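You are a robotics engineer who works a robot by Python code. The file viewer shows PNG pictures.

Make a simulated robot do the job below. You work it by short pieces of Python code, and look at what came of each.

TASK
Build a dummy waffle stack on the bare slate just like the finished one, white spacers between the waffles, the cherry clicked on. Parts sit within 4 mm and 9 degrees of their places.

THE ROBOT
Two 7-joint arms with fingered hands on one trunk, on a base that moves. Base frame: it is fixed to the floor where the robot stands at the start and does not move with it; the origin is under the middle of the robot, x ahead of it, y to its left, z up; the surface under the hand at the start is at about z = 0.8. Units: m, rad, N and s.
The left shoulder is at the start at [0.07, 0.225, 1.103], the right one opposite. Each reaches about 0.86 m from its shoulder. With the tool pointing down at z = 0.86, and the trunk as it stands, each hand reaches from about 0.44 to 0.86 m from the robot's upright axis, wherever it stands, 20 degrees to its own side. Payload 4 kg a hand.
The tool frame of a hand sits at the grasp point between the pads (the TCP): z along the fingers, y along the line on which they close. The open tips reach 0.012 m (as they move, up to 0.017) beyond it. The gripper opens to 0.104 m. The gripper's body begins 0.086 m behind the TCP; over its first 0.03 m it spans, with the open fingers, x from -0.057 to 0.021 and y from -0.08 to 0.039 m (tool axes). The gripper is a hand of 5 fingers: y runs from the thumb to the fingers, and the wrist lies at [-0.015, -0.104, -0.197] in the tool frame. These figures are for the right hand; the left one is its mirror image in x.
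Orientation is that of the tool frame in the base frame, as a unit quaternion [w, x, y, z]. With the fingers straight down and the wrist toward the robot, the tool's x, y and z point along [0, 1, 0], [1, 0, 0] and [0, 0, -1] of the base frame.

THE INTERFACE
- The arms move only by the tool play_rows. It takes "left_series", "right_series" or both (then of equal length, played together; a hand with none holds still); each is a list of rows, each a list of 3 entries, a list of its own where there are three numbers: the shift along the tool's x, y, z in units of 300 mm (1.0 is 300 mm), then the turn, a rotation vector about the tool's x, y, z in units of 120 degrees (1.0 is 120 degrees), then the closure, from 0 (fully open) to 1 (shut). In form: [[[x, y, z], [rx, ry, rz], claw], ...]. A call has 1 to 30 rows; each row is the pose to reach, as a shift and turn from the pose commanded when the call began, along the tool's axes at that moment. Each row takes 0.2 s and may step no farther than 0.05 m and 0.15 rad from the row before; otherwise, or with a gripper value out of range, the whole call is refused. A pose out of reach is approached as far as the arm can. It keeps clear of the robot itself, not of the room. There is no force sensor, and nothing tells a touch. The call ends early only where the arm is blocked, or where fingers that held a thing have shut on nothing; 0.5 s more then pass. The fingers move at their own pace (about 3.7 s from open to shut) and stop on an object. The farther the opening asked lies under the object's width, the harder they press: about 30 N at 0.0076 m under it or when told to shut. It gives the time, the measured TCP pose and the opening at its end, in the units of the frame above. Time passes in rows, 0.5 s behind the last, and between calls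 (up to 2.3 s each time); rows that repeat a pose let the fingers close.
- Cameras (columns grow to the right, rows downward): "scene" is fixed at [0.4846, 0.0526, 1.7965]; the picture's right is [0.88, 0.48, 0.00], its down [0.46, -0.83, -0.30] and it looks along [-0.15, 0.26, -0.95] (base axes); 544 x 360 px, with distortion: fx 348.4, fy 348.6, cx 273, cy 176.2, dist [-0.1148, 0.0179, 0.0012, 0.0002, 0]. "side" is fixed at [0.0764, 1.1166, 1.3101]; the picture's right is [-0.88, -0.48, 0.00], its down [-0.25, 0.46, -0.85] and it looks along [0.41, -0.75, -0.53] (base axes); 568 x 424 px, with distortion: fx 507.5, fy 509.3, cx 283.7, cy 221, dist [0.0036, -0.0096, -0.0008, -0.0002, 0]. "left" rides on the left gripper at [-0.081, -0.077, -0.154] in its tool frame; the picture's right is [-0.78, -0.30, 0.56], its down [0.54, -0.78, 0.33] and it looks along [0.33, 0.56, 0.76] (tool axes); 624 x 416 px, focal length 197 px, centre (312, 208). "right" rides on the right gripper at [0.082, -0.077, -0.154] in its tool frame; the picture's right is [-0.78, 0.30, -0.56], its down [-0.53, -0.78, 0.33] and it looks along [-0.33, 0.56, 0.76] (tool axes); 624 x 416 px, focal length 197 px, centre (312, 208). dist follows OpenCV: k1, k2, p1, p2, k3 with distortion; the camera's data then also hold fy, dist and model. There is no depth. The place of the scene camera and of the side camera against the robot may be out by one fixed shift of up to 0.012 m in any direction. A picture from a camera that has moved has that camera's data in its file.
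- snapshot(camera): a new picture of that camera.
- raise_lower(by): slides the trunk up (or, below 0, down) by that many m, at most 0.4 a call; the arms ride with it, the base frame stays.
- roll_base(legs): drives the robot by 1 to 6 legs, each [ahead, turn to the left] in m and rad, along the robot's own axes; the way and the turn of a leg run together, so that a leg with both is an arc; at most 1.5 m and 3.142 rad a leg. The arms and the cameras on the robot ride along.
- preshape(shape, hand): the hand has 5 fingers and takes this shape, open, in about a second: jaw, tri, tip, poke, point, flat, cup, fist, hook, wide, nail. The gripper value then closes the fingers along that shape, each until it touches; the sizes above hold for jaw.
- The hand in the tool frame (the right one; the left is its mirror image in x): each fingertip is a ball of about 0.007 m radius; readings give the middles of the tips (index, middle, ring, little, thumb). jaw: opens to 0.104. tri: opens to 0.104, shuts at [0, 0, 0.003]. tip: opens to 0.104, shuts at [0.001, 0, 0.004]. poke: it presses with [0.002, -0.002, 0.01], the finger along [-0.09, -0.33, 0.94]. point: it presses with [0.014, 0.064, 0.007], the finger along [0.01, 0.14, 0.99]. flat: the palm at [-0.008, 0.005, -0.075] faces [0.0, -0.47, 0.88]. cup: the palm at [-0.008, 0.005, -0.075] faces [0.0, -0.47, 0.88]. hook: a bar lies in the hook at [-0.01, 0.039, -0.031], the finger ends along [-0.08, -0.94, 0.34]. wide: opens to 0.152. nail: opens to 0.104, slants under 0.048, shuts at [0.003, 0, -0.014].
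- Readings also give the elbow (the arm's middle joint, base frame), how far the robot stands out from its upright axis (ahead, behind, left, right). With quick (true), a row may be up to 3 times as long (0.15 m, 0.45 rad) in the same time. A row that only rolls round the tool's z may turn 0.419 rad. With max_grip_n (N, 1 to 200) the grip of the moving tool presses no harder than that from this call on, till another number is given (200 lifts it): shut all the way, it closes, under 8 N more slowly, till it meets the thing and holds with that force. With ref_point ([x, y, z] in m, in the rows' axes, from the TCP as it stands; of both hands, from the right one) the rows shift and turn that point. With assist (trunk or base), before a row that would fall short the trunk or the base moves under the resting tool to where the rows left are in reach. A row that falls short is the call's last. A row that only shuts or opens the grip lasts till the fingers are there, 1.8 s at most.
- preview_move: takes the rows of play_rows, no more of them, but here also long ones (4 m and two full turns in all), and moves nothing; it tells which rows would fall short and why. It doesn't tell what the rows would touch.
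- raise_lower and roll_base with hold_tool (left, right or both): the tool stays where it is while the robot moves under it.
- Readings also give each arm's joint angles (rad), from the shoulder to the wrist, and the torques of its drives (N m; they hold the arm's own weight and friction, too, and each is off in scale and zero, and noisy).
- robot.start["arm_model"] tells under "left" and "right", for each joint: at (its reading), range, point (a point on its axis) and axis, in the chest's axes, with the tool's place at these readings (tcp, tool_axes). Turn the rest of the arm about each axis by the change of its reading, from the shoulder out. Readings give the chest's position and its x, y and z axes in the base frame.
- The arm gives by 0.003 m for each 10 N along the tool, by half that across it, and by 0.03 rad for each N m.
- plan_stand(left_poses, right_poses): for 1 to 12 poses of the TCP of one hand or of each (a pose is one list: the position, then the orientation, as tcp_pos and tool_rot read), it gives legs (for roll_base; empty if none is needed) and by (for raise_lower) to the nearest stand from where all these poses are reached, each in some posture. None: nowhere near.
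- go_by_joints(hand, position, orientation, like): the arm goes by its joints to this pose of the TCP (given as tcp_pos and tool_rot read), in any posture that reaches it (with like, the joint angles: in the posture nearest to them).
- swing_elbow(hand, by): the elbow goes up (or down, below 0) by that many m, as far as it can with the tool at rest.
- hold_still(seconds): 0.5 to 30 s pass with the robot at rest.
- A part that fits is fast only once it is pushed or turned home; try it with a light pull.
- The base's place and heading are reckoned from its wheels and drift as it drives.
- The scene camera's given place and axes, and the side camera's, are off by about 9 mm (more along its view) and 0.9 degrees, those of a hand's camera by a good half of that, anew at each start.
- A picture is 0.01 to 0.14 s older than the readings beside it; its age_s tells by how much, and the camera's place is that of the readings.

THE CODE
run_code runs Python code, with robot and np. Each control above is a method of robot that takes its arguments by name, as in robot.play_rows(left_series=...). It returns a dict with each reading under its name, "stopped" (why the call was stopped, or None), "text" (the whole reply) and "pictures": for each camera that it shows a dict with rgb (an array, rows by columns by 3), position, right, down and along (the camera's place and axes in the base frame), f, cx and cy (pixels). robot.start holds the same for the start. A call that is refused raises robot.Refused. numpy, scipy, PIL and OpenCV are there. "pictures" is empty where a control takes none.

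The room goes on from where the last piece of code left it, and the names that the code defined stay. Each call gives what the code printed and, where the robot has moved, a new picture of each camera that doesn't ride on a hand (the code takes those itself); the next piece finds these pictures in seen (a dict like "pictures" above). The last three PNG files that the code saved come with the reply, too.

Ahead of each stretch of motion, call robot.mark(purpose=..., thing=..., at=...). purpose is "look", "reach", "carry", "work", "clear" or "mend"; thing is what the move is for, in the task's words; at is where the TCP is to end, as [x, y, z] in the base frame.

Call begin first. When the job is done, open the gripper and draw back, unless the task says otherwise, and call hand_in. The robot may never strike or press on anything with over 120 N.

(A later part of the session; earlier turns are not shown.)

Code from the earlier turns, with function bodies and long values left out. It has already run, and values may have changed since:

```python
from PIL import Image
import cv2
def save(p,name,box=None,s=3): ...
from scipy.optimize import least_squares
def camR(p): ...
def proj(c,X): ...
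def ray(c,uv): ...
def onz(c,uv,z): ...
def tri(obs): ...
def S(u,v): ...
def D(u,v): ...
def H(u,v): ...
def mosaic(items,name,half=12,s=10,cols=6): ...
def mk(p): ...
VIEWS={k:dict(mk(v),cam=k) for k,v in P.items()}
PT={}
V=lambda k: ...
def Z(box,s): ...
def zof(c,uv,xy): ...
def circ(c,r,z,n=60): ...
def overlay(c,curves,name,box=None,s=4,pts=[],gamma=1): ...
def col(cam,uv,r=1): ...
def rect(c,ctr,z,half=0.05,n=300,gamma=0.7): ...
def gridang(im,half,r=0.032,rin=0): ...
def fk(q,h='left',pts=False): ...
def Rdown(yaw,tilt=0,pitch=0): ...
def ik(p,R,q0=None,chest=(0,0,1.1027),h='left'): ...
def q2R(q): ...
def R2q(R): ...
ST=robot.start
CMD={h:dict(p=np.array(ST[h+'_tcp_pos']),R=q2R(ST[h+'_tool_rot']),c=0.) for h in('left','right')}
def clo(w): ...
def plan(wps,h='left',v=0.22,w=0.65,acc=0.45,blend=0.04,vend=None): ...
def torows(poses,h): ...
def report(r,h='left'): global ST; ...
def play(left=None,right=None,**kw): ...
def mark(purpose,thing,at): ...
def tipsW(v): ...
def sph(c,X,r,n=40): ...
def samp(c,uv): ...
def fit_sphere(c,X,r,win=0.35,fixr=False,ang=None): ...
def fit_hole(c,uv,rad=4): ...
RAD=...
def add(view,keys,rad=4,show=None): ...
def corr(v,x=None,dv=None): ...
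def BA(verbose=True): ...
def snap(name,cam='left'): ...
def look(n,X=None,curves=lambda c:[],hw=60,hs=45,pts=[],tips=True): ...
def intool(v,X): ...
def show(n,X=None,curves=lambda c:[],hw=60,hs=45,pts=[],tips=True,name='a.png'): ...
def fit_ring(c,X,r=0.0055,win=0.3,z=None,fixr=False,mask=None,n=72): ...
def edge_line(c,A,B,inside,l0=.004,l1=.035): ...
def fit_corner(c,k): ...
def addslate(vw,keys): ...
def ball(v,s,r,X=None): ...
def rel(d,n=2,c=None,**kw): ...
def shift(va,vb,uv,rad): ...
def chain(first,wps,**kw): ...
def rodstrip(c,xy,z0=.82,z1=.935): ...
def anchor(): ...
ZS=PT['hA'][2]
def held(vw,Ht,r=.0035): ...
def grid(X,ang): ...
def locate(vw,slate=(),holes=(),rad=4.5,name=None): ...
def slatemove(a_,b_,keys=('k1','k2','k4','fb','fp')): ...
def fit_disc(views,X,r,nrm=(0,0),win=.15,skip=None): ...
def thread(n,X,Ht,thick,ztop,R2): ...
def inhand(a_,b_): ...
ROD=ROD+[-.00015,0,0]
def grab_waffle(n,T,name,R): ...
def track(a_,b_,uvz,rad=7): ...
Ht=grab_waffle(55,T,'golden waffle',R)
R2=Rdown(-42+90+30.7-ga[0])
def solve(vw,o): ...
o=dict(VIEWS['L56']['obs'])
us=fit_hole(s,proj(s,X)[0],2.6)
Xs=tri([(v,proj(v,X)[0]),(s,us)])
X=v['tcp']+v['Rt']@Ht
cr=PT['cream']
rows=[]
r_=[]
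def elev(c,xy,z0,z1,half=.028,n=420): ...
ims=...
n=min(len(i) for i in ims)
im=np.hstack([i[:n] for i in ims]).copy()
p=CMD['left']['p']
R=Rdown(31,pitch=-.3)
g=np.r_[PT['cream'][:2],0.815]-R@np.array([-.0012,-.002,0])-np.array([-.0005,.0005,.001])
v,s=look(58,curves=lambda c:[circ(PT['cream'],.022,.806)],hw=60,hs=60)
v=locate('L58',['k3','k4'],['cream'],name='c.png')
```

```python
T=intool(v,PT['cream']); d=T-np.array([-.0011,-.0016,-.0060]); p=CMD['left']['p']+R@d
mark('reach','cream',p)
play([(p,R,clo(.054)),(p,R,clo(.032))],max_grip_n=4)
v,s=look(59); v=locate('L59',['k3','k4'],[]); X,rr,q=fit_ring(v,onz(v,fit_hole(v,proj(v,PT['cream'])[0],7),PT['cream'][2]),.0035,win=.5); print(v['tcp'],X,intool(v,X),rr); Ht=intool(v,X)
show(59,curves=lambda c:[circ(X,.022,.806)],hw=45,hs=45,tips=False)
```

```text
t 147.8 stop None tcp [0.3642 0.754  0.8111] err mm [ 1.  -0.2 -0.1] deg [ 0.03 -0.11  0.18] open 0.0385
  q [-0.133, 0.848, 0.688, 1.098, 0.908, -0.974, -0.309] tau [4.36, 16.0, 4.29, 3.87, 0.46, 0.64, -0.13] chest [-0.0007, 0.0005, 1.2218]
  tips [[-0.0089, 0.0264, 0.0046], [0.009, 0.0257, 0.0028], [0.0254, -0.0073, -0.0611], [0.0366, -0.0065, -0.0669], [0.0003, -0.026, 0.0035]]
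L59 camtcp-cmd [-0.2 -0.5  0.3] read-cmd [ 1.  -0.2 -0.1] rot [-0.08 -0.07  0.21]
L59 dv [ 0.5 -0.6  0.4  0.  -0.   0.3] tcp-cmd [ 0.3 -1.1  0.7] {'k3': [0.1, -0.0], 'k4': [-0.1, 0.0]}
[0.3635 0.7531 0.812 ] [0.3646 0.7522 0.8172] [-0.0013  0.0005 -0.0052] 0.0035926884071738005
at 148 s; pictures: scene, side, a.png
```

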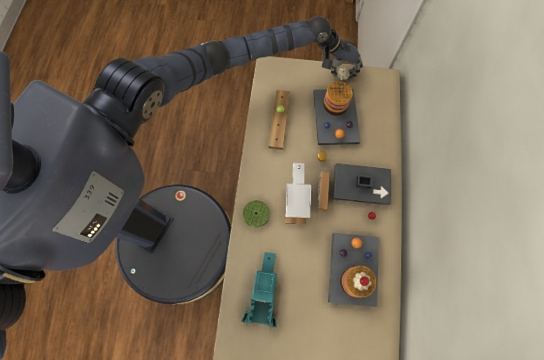

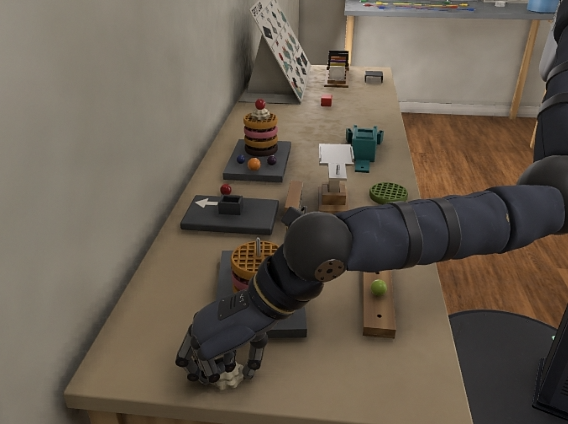

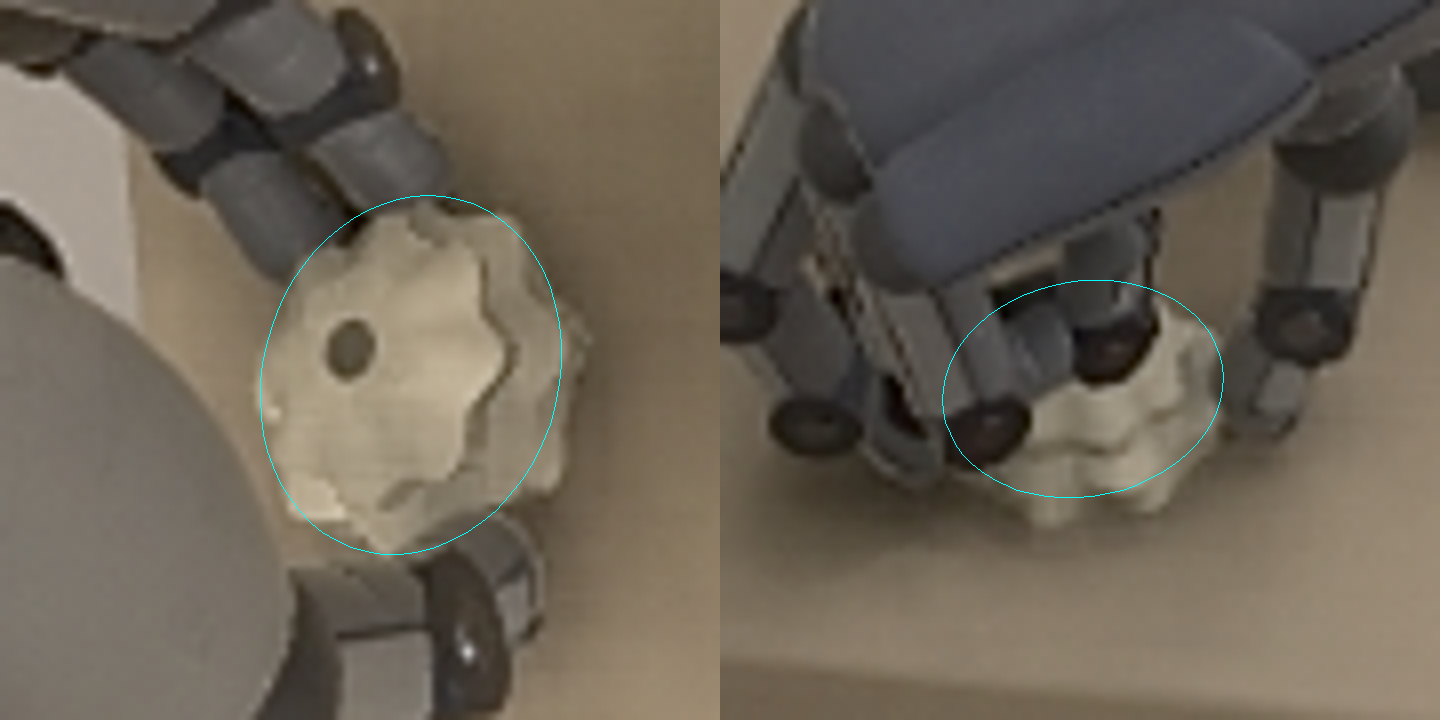

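```python
mark('carry','cream',np.r_[ROD[:2],.909])
cl=CMD['left']['c']; play([(p+[0,0,z],R,cl) for z in (.004,.012,.02)])
u0=proj(v,X)[0]; v=snap('L60'); sh=[shift('L59','L60',u0+o_,7) for o_ in ([0,0],[16,0],[8,16])]; print(np.round(sh,2))
if np.abs(sh).max()<0.9:
    E=np.array([-.0002,.0004,.0008]); R2=Rdown(48.5,pitch=-.3); hov=ROD+[0,0,.020+.006]-R2@Ht-E; p=CMD['left']['p']
    play(plan([(np.r_[p[:2]+[.002,-.006],.958],None,None),(hov+[0,0,.015],R2,None),(hov,None,None)],blend=[.04,.012],v=.17,acc=.35))
    v,s=look(61); v=locate('L61',['k1'],['fo','fb','fp'],name='c.png'); print(shift('L60','L61',u0,7)); X=held('L61',Ht)
    show(61,curves=lambda c:[circ(X,.022,X[2]-.0112),circ(X,.0035,X[2]),circ(ROD,.037,ZS+.0794)],hw=60,hs=36,tips=False)
else: look(60)
```

```text
t 148.8 stop None tcp [0.3634 0.7536 0.8322] err mm [ 0.2 -0.6  1. ] deg [ 0.07 -0.27  0.18] open 0.0367
  q [-0.155, 0.866, 0.714, 1.147, 0.906, -1.016, -0.278] tau [4.68, 17.64, 4.7, 4.35, 0.4, 0.74, -0.17] chest [-0.0006, 0.0008, 1.2217]
  tips [[-0.0092, 0.0246, 0.0042], [0.0089, 0.0254, 0.0042], [0.0252, -0.0065, -0.0608], [0.0365, -0.007, -0.0676], [0.0003, -0.026, 0.0035]]
L60 camtcp-cmd [-0.5 -1.2  1.4] read-cmd [ 0.2 -0.6  1. ] rot [ 0.05 -0.12  0.23]
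[[-0.12  1.03]
 [-0.09  0.82]
 [-0.03  0.97]]
L60 camtcp-cmd [-0.5 -1.2  1.4] read-cmd [ 0.2 -0.6  1. ] rot [ 0.05 -0.12  0.23]
at 149 s; pictures: scene, side, a.png
```

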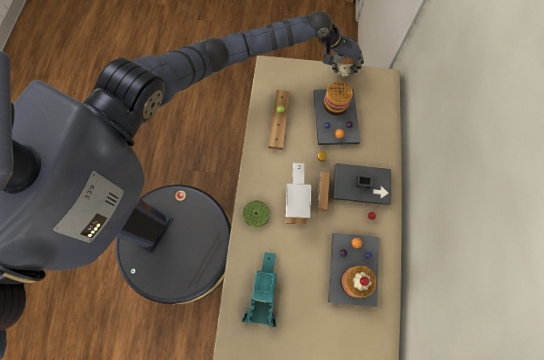

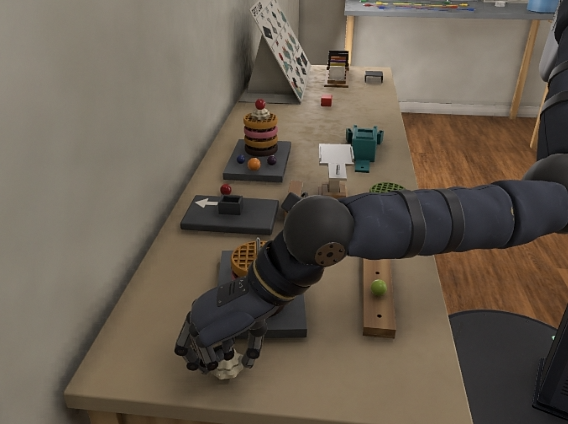

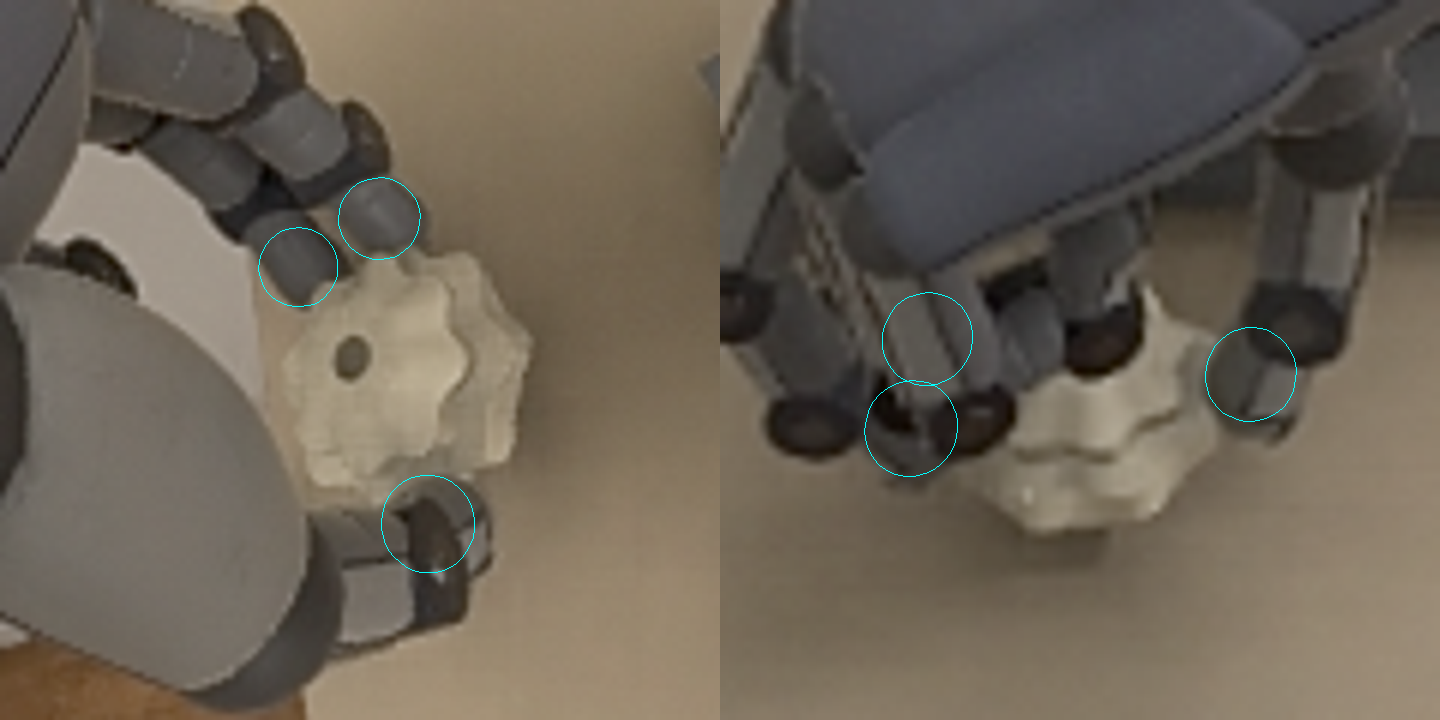

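```python
show(60)
Image.fromarray(VIEWS['S60']['rgb']).resize((1136,848)).save('b.png')
print(shift('L59','L60',u0,9))
v=snap('L60b'); print(shift('L60','L60b',u0,9))
```

```text
[-0.1101  1.0081]
L60b camtcp-cmd [-0.5 -1.2  1.4] read-cmd [ 0.2 -0.6  1. ] rot [ 0.05 -0.12  0.23]
[-0.0052 -0.0001]
at 149 s; pictures: a.png, b.png
```

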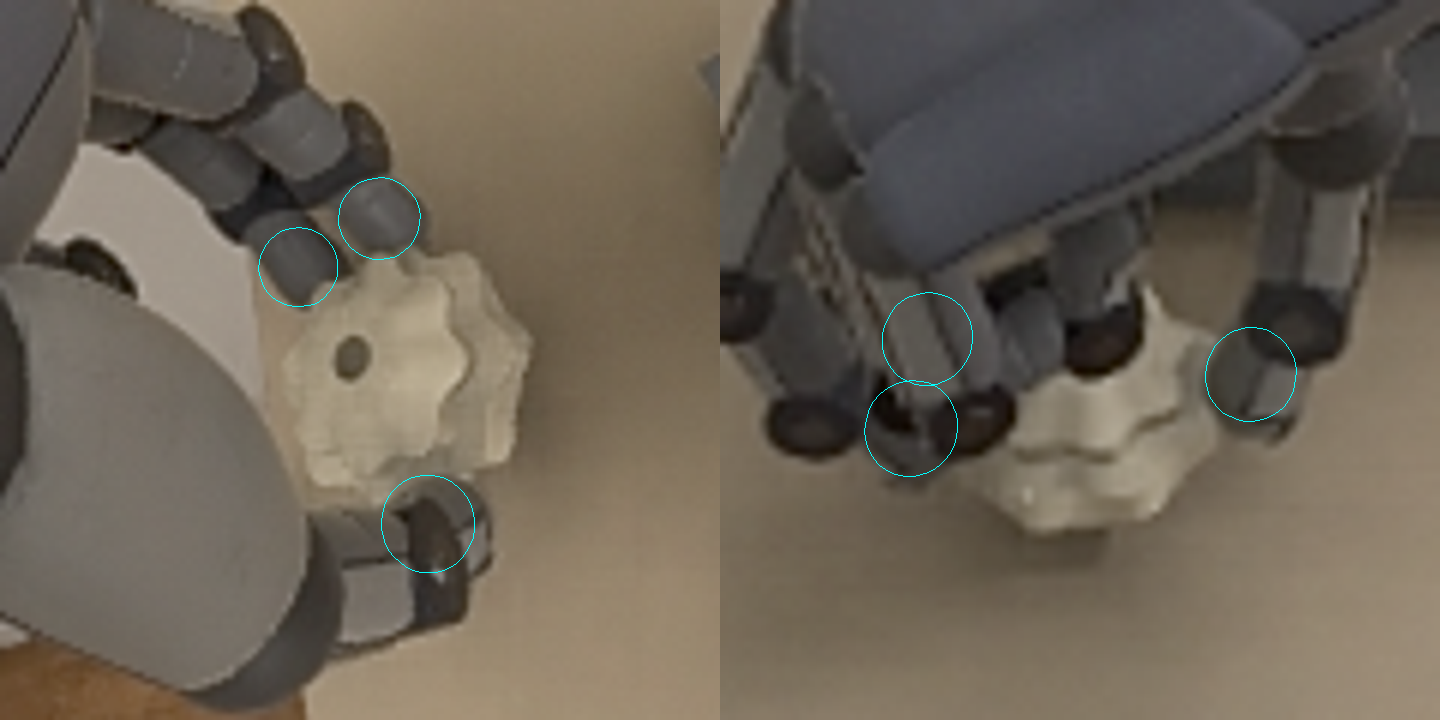

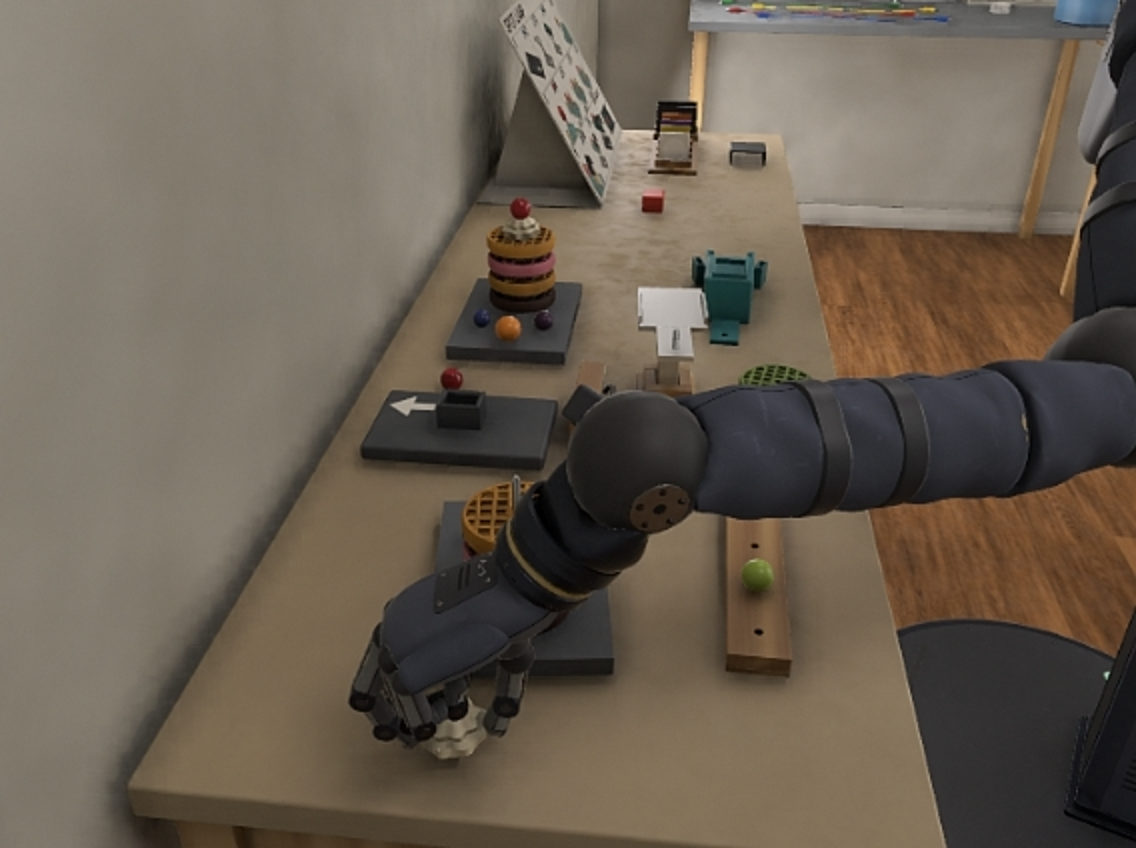

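```python
v=V('L60'); Xh=held('L60',Ht); Ht=v['Rt'].T@(Xh-v['tcp']); print(Ht)
p=CMD['left']['p']; E=np.array([-.0002,.0004,.0008]); R2=Rdown(48.5,pitch=-.3); hov=ROD+[0,0,.026]-R2@Ht-E; print(hov)
mark('carry','cream',hov-[0,0,.0357])
play(plan([(np.r_[p[:2]+[.002,-.006],.958],None,None),(hov+[0,0,.015],R2,None),(hov,None,None)],blend=[.04,.012],v=.17,acc=.35))
v,s=look(61); print(shift('L60','L61',u0,9)); locate('L61',['k1'],['fo','fb','fp'],name='b.png'); X=held('L61',Ht)
```

```text
hole r 3.56 q 1.0 slip [-0.9 -0.1  0. ] to rod top [-29.8 127.7 -87.3] tcp-cmd [-0.5 -1.2  1.4]
[-0.0009 -0.0003 -0.0052]
[0.3923 0.6247 0.9451]
t 151.3 stop None tcp [0.3918 0.625  0.9469] err mm [-0.5  0.3  1.8] deg [ 0.2   0.04 -0.08] open 0.0375
  q [-0.236, 0.853, 0.672, 1.854, 0.555, -1.484, 0.569] tau [5.01, 13.97, 5.73, 2.91, -0.18, 0.78, -0.15] chest [0.0008, 0.001, 1.2229]
  tips [[-0.0092, 0.0246, 0.0042], [0.0089, 0.0254, 0.0042], [0.0249, -0.006, -0.0623], [0.0358, -0.0075, -0.067], [0.0003, -0.026, 0.0035]]
L61 camtcp-cmd [ 0.  -0.5  2.1] read-cmd [-0.5  0.3  1.8] rot [ 0.18 -0.01  0.05]
[-0.1282 -0.1873]
L61 dv [-1.2  1.  -0.6  0.2  0.2 -0.2] tcp-cmd [-1.2  0.5  1.5] {'k1': [-0.0, 0.1], 'fo': [0.0, 0.1], 'fb': [-0.1, -0.0], 'fp': [0.1, -0.1]}
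hole r 3.47 q 1.0 slip [0.1 0.3 0. ] to rod top [-0.9  0.4 26.7] tcp-cmd [-1.2  0.5  1.5]
at 151 s; pictures: scene, side, a.png, b.png
```

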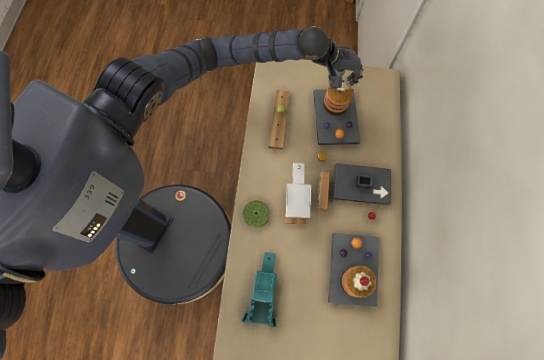

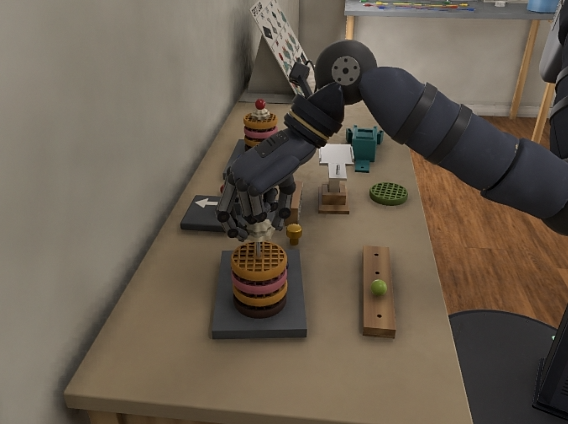

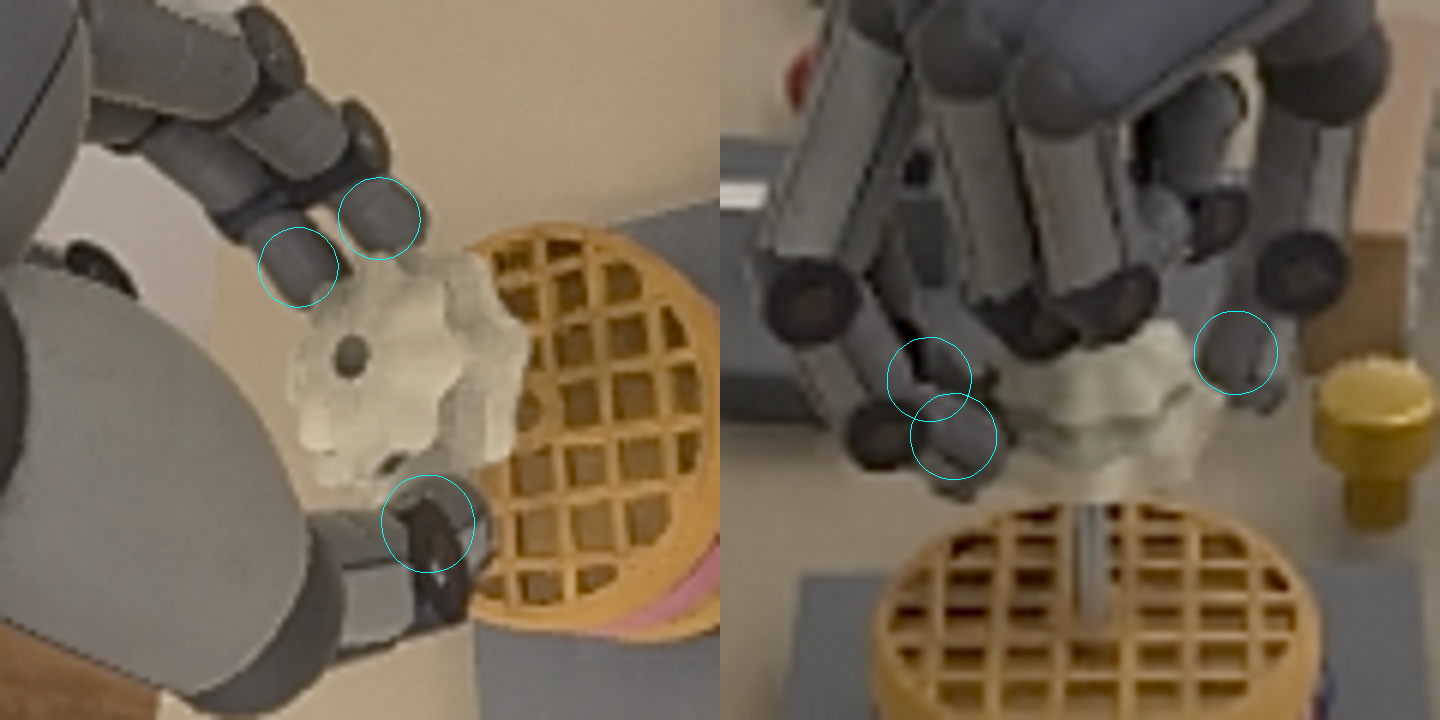

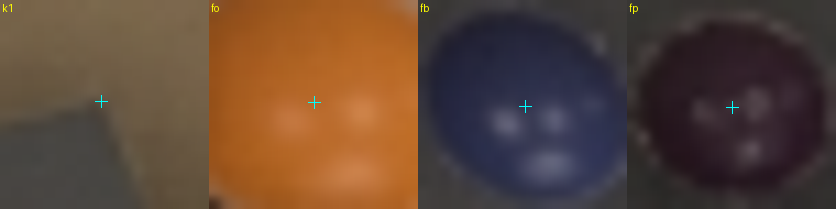

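```python
cl=CMD['left']['c']; p=CMD['left']['p']+np.r_[(ROD-X)[:2],0]; D_=X[2]-ROD[2]-.020+.007
play([(p-[0,0,D_*f],R2,cl) for f in (.2,.55,1)])
v=snap('L61t'); sh=[shift('L61','L61t',u0+o,7) for o in ([14,0],[6,14],[16,-10])]; print(np.round(sh,2))
ztop=ZS+.0794+.020+.0005
if np.abs(sh).max()<1.0:
    play(plan([(p+[0,0,ztop-X[2]-.0003],None,None)],v=.09))
v,s=look(62); print([shift('L61','L62',u0+o,7).round(2) for o in ([14,0],[6,14],[16,-10])])
```

```text
t 152.3 stop None tcp [0.3931 0.6257 0.931 ] err mm [-0.2  1.4 -0.4] deg [ 0.1   0.08 -0.08] open 0.0373
  q [-0.241, 0.833, 0.654, 1.838, 0.536, -1.449, 0.567] tau [5.32, 13.05, 5.16, 3.05, -0.16, 0.84, -0.15] chest [0.0009, 0.0009, 1.2229]
  tips [[-0.0094, 0.026, 0.0046], [0.0093, 0.0258, 0.0037], [0.0244, -0.0061, -0.061], [0.0358, -0.0075, -0.067], [-0.0002, -0.025, 0.0023]]
L61t camtcp-cmd [-1.6 -0.1  0.6] read-cmd [-0.2  1.4 -0.4] rot [ 0.06  0.12 -0.03]
[[ 0.1  -0.18]
 [-0.3  -0.27]
 [ 0.29  0.28]]
t 153.3 stop None tcp [0.393  0.624  0.9098] err mm [-0.3 -0.3  1.5] deg [ 0.2   0.04 -0.08] open 0.0367
  q [-0.25, 0.801, 0.628, 1.815, 0.506, -1.395, 0.564] tau [4.55, 12.44, 4.55, 2.96, 0.14, 0.71, -0.16] chest [0.0006, 0.0008, 1.2229]
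  tips [[-0.0085, 0.0246, 0.004], [0.0089, 0.025, 0.003], [0.0244, -0.0061, -0.061], [0.0358, -0.0075, -0.067], [-0.0006, -0.0258, 0.0029]]
L62 camtcp-cmd [-0.6  0.8  3. ] read-cmd [-0.3 -0.3  1.5] rot [ 0.25 -0.02  0.05]
[array([0.73, 0.11]), array([0.52, 0.13]), array([0.67, 0.71])]
at 153 s; pictures: scene, side, a.png
```

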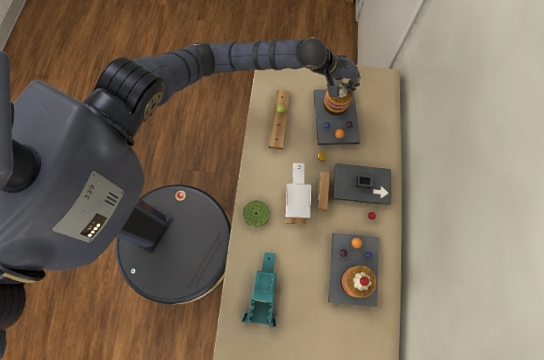

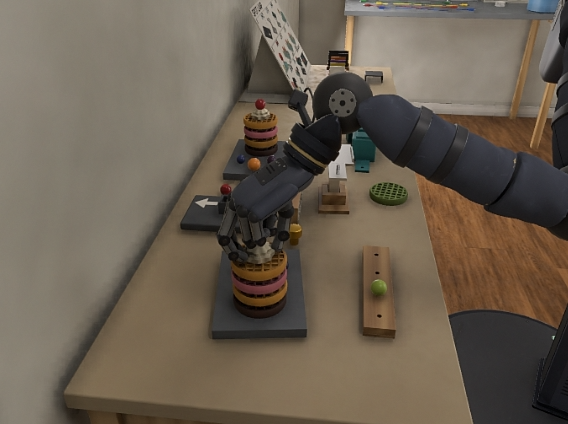

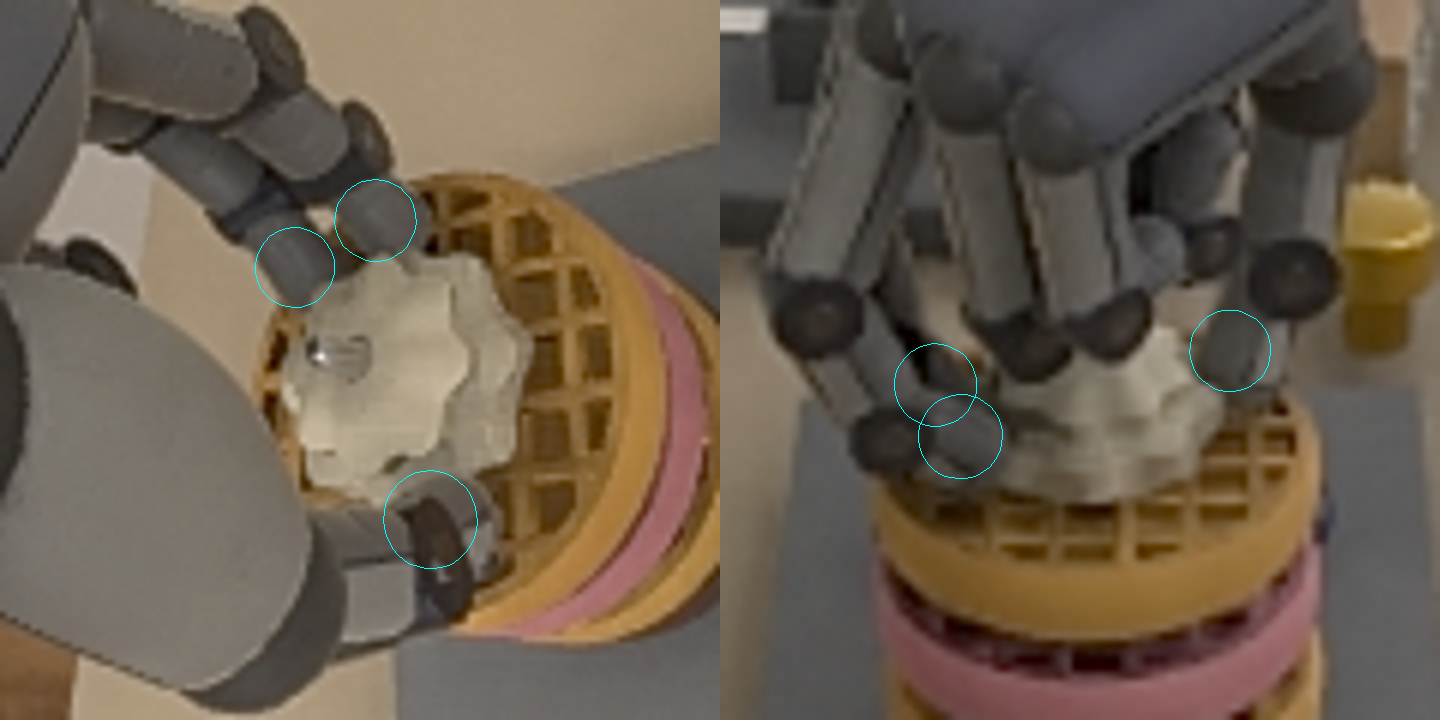

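```python
print({k:np.round(x,4).tolist() for k,x in PT.items()}); print(RAD)
C=PT['cherry']; Rc=Rdown(22,pitch=-.3); p=CMD['left']['p']
pl=plan([(np.r_[p[:2],.975],None,None),(np.r_[C[:2]+[-.01,.012],.955],Rc,None),(np.r_[C[:2],.85],None,None),(np.r_[C[:2],.812],None,None)])
print(len(pl)); print(robot.preview_move(left_series=torows(pl,'left'))['text'])
```

```text
{'sp1': [0.1294, 0.6497, 0.8052], 'sp2': [0.2733, 0.7151, 0.8052], 'sp3': [0.5341, 0.1871, 0.8052], 'green': [0.3422, 0.2004, 0.8114], 'gold1': [0.2914, 0.3021, 0.8115], 'gold2': [0.5577, 0.6492, 0.8114], 'choc': [0.5124, 0.7454, 0.8114], 'pink': [0.5671, 0.0738, 0.8115], 'hA': [0.4009, 0.5422, 0.8154], 'hB': [0.4462, 0.5344, 0.8153], 'hC': [0.4611, 0.5781, 0.8153], 'orange': [0.2316, 0.5705, 0.8265], 'lime': [0.2503, 0.5242, 0.8247], 'blue': [0.2689, 0.4776, 0.8229], 'purple': [0.2873, 0.4315, 0.8238], 'cherry': [0.6398, 0.3543, 0.8079], 'morange': [0.6305, 0.2573, 0.8278], 'mblue': [0.6741, 0.243, 0.8238], 'mpurple': [0.6098, 0.216, 0.8249], 'mcherry': [0.6711, 0.1606, 0.9258], 'cream0': [0.358, 0.758, 0.822], 'k1': [0.5144, 0.5461, 0.8152], 'k2': [0.4034, 0.4799, 0.8149], 'k3': [0.3065, 0.6424, 0.8152], 'k4': [0.4179, 0.7091, 0.8151], 'cream': [0.3627, 0.7515, 0.8172], 'rodtop': [0.3911, 0.6236, 0.9251], 'rodbase': [0.3927, 0.6248, 0.8151], 'orange2': [0.2308, 0.5721, 0.8266], 'blue2': [0.2675, 0.4793, 0.8229], 'fb': [0.4003, 0.5427, 0.8234], 'fo': [0.4468, 0.5339, 0.8276], 'fp': [0.4609, 0.5784, 0.8247], 'sp1b': [0.2937, 0.5874, 0.8052]}
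{'orange': 0.014, 'lime': 0.012, 'blue': 0.0095, 'purple': 0.0105, 'cherry': 0.0115, 'morange': 0.014, 'mblue': 0.0095, 'mpurple': 0.0105, 'mcherry': 0.0115, 'fb': 0.0095, 'fo': 0.014, 'fp': 0.0105}
15
every row is in reach
left fingertips at the last pose, as now bent (base frame): [[0.666, 0.356, 0.81], [0.659, 0.372, 0.811], [0.624, 0.375, 0.874], [0.619, 0.385, 0.88], [0.616, 0.344, 0.81]]
at 153 s; pictures: scene, side
```

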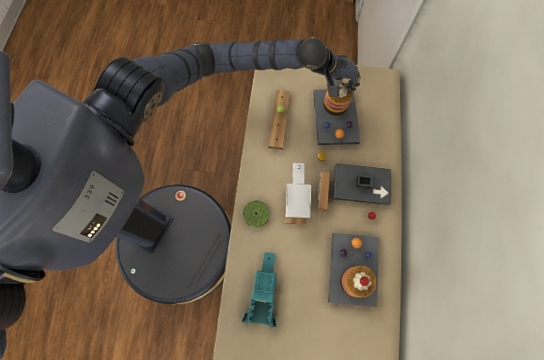

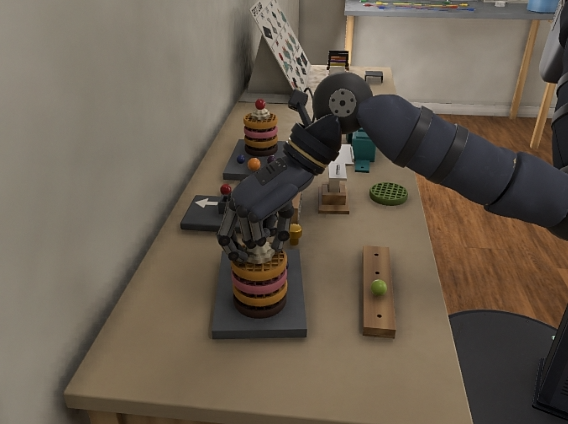

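```python
p=CMD['left']['p'].copy(); R_=CMD['left']['R']
Bt=np.array([-.0006,-.0012,.0055]); G=C-Rc@Bt-np.array([-.0007,0,.001]); print(G)
mark('clear','cream',p)
play([(p,R_,clo(.052))])
mark('reach','cherry',G)
pl=plan([(np.r_[p[:2],.975],None,None),(np.r_[G[:2]+[-.012,.014],.945],Rc,clo(.038)),(np.r_[G[:2],.838],None,None)],blend=[.03,.06],v=.22)
play(pl)
v,s=look(63,X=C,curves=lambda c:[sph(c,C,.0115)])
Image.fromarray(VIEWS['L63']['rgb']).resize((1248,832)).save('b.png')
```

```text
[0.6413 0.3552 0.8124]
t 154.8 stop None tcp [0.3934 0.6236 0.9093] err mm [ 0.1 -0.7  1. ] deg [ 0.2   0.04 -0.08] open 0.0527
  q [-0.25, 0.801, 0.628, 1.815, 0.506, -1.395, 0.564] tau [4.72, 12.83, 5.16, 3.1, -0.17, 0.66, -0.13] chest [0.0009, 0.0007, 1.2229]
  tips [[-0.009, 0.0332, 0.0038], [0.0089, 0.033, 0.0039], [0.0241, -0.008, -0.0559], [0.037, -0.0073, -0.0616], [-0.0009, -0.0357, 0.003]]
t 158.1 stop None tcp [0.6405 0.3562 0.8383] err mm [-0.8  1.   0.3] deg [0.05 0.31 0.18] open 0.0375
  q [0.553, 0.541, -0.377, 1.403, 0.283, -1.244, 0.642] tau [14.96, 5.3, 4.66, 4.11, -0.09, 0.75, -0.15] chest [0.001, 0.0007, 1.2231]
  tips [[-0.0085, 0.0259, 0.0031], [0.0087, 0.0268, 0.0049], [0.0246, -0.007, -0.0552], [0.0353, -0.0076, -0.0618], [0.0001, -0.0264, 0.0035]]
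L63 camtcp-cmd [-1.7 -0.3  0.3] read-cmd [-0.8  1.   0.3] rot [-0.    0.27  0.16]
at 158 s; pictures: scene, side, a.png, b.png
```

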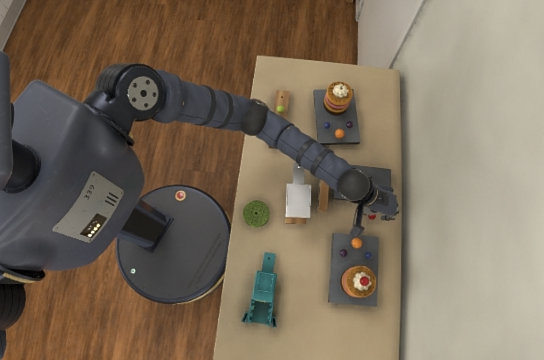

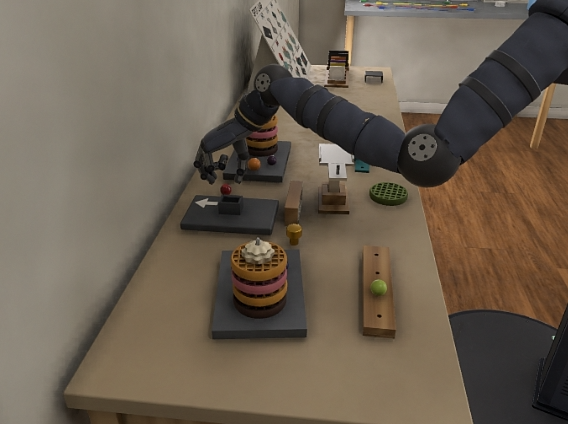

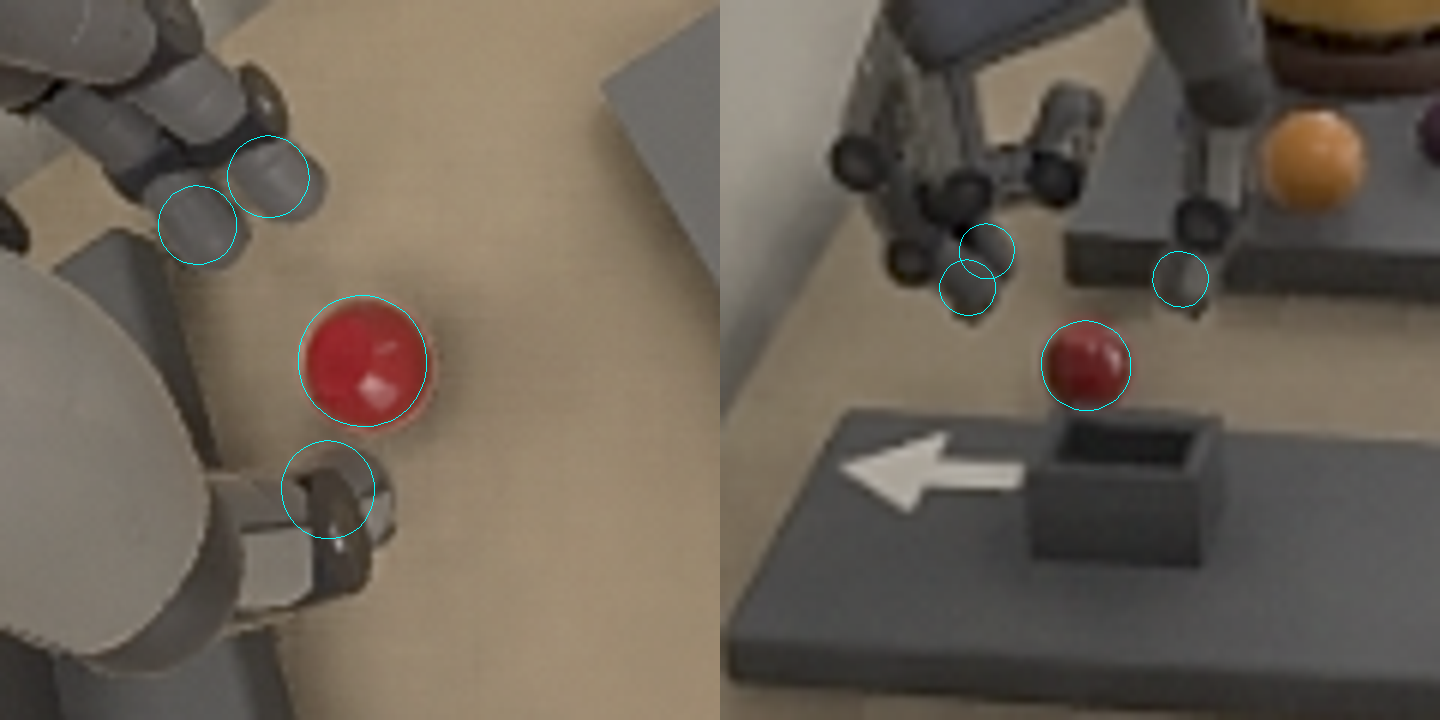

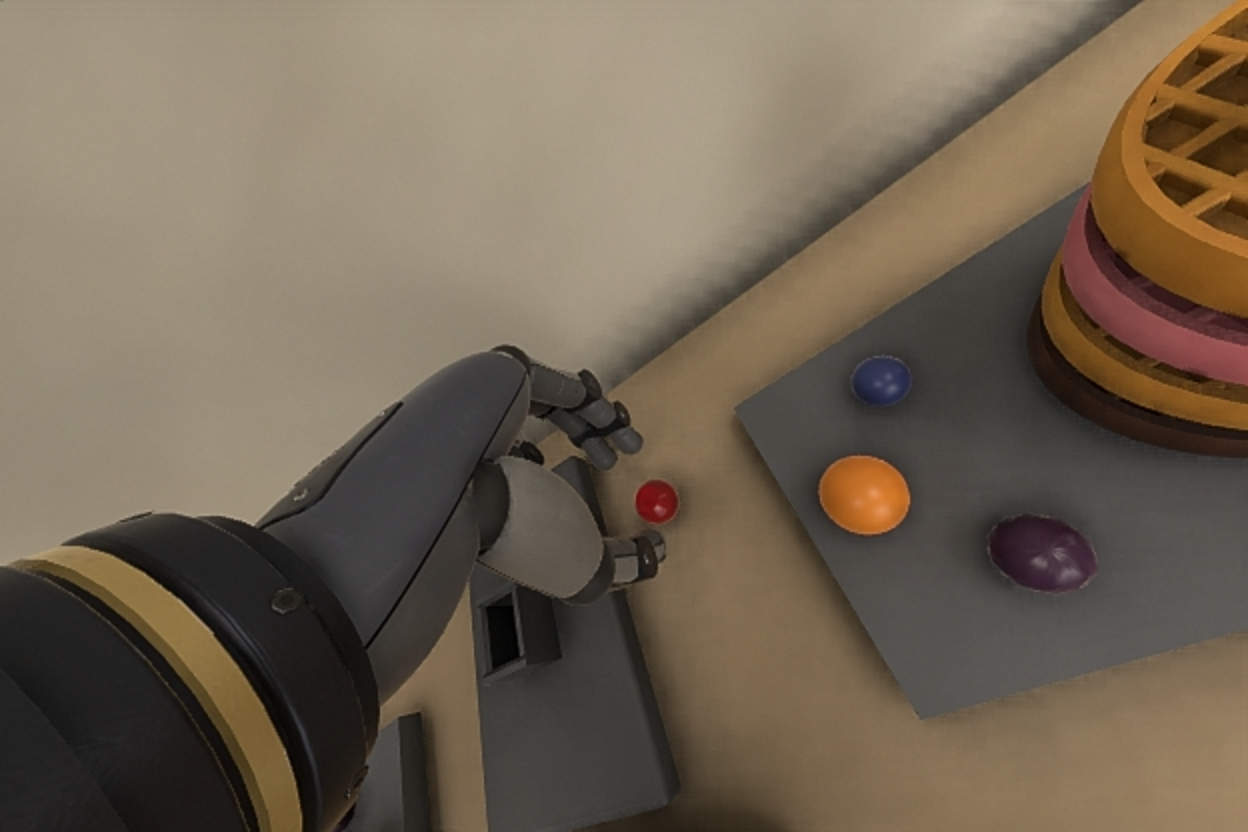

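```python
print({k:ST[k] for k in ST if 'elbow' in k})
v=locate('L63',[],['morange','mblue','mpurple','cherry']); Xc=ball(v,V('S63'),.0115,C)
print(fit_sphere(v,Xc,.0115))
s=V('S63'); u=proj(s,ROD)[0].round(); h=30
a=overlay(s,[],None,(u[0]-h,u[1]-h+8,u[0]+h,u[1]+h+8),12,gamma=.9)
b=overlay(s,[circ(ROD,.0029,ROD[2]-.002),circ(ROD,.0035,ZS+.0994)],None,(u[0]-h,u[1]-h+8,u[0]+h,u[1]+h+8),12,pts=[ROD],gamma=.9)
M=Image.new('RGB',(1440,720)); M.paste(a,(0,0)); M.paste(b,(720,0)); M.save('a.png')
slatemove('S18','S63',('k1','k3','k4'))
u=proj(v,C)[0].round(); overlay(v,[],'b.png',(u[0]-20,u[1]-20,u[0]+20,u[1]+20),18)
```

```text
{'left_elbow': [0.2373, 0.3878, 0.9889], 'right_elbow': [0.1964, -0.5311, 1.2186]}
L63 dv [ 0.4  0.4  0.9  0.   0.1 -0.1] tcp-cmd [-1.2  0.1  1.2] {'morange': [-0.1, -0.2], 'mblue': [-0.1, 0.4], 'mpurple': [0.1, 0.0], 'cherry': [-0.1, -0.2]}
ball [0.6396 0.3542 0.8081] q 0.84 0.7 res [-0.04 -0.07] tool [-0.0009 -0.0009  0.0311]
(array([327.7583, 250.2837]), np.float64(0.011307282975668667), 0.9178082191780822)
slate shift px {'k1': [0.22, 0.14], 'k3': [0.01, 0.02], 'k4': [0.36, -0.15]} ref [-0.  0.]
at 158 s; pictures: a.png, b.png
```

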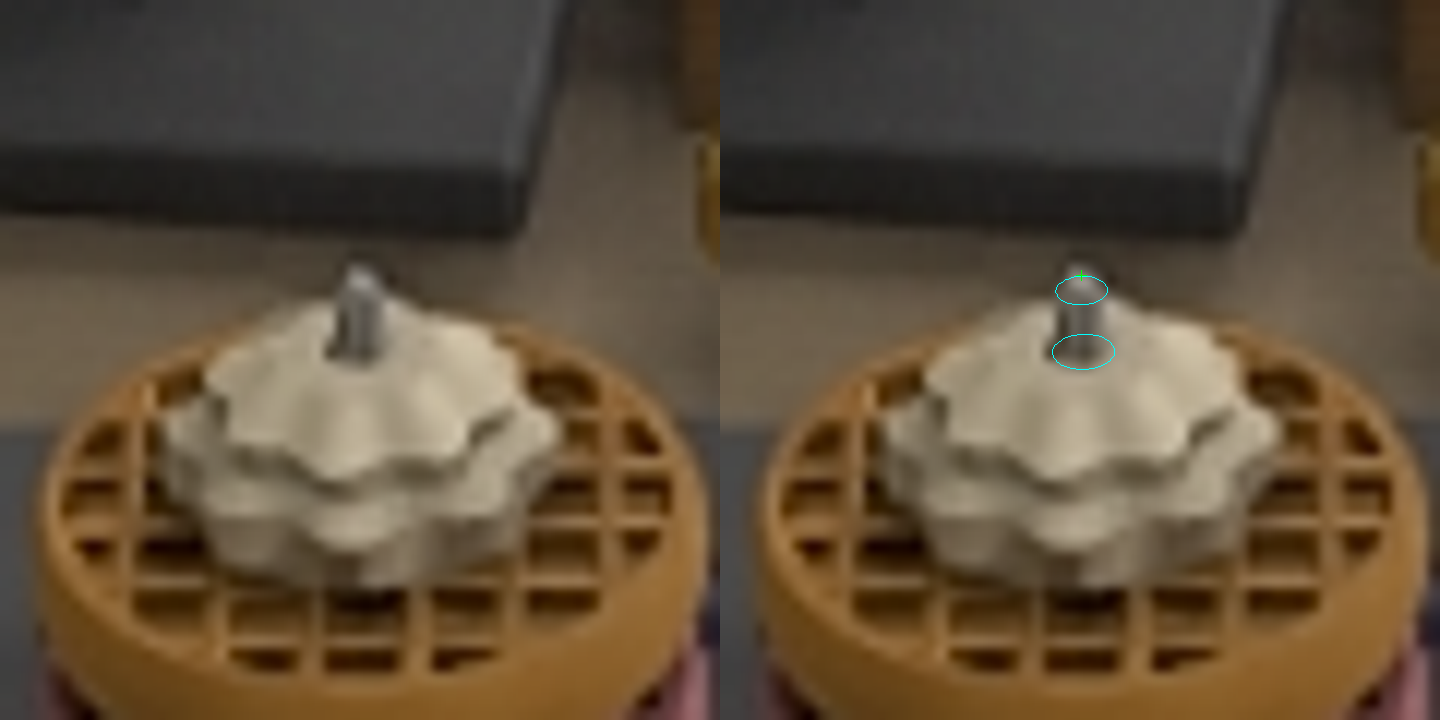

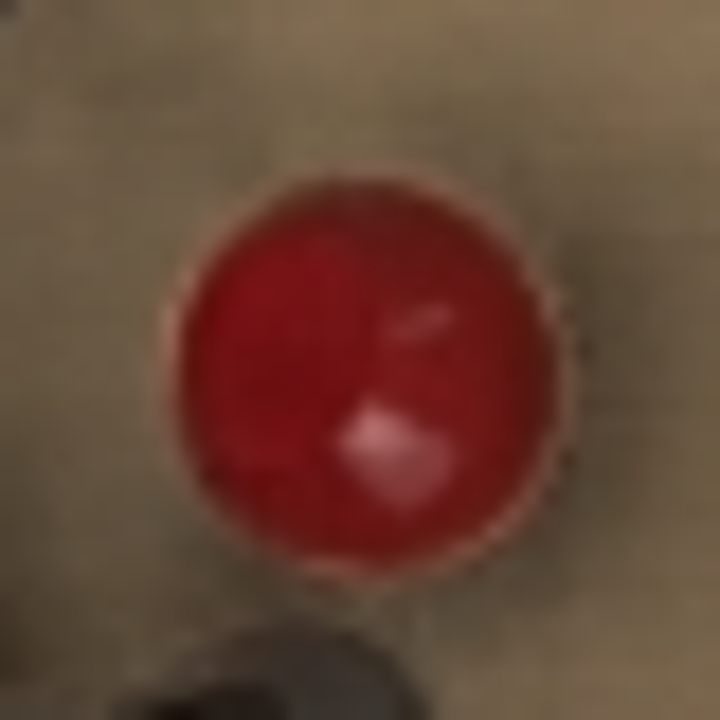

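```python
am=robot.start['arm_model']['left']; print(am)
print([k for k in ST if k not in('pictures','text')])
pv=robot.preview_move(left_series=torows(plan([(G,None,None)],v=.08),'left')); print({k:pv[k] for k in pv if k!='pictures'})
Image.fromarray(VIEWS['S63']['rgb']).crop((180,40,480,260)).resize((1200,880),Image.BICUBIC).save('a.png')
```

```text
{'at': [-0.14102, 1.30132, 1.11387, 1.96437, 1.50796, -1.92545, 0.15917], 'range': [[-1.15192, 2.96706], [-0.40143, 2.56563], [-2.56563, 2.56563], [0.03491, 2.51327], [-2.86234, 2.86234], [-2.00713, 2.00713], [-3.00197, 3.00197]], 'point': [[0.0698, 0.1548, 0.0001], [0.0698, 0.2248, 0.0001], [0.0661, 0.3202, -0.026], [0.0687, 0.5476, -0.0709], [0.1248, 0.5525, 0.0131], [0.2366, 0.5211, 0.1891], [0.2697, 0.5211, 0.1452]], 'axis': [[0.0, -1.0, -0.0002], [0.9901, 0.0, -0.1405], [0.0374, -0.964, 0.2634], [0.8288, -0.1174, -0.5472], [-0.53, 0.1491, -0.8348], [-0.1271, -0.9873, -0.0956], [-0.6021, 0.0002, 0.7984]], 'slides': [False, False, False, False, False, False, False], 'tcp': [0.3411, 0.506, -0.0081], 'tool_axes': [[0.0005, 1.0, 0.0001], [1.0, -0.0005, 0.0004], [0.0004, 0.0001, -1.0]]}
['stopped', 'time_s', 'left_tcp_pos', 'left_tool_rot', 'left_opening', 'left_shape', 'left_fingertips', 'left_joint angles', 'left_joint torques', 'left_elbow', 'right_tcp_pos', 'right_tool_rot', 'right_opening', 'right_shape', 'right_fingertips', 'right_joint angles', 'right_joint torques', 'right_elbow', "left joints allow a turn about the tool's z of", 'trunk travel left (down, up)', 'robot x, y, heading', 'stands out', 'chest position', 'chest axes']
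{'stopped': None, 'text': 'every row is in reach\nleft fingertips at the last pose, as now bent (base frame): [[0.668, 0.357, 0.81], [0.662, 0.374, 0.81], [0.625, 0.376, 0.869], [0.62, 0.386, 0.876], [0.616, 0.345, 0.811]]', 'every row is in reach': '', 'left fingertips at the last pose, as now bent (base frame)': [[0.668, 0.357, 0.81], [0.662, 0.374, 0.81], [0.625, 0.376, 0.869], [0.62, 0.386, 0.876], [0.616, 0.345, 0.811]]}
at 158 s; pictures: scene, side, a.png
```

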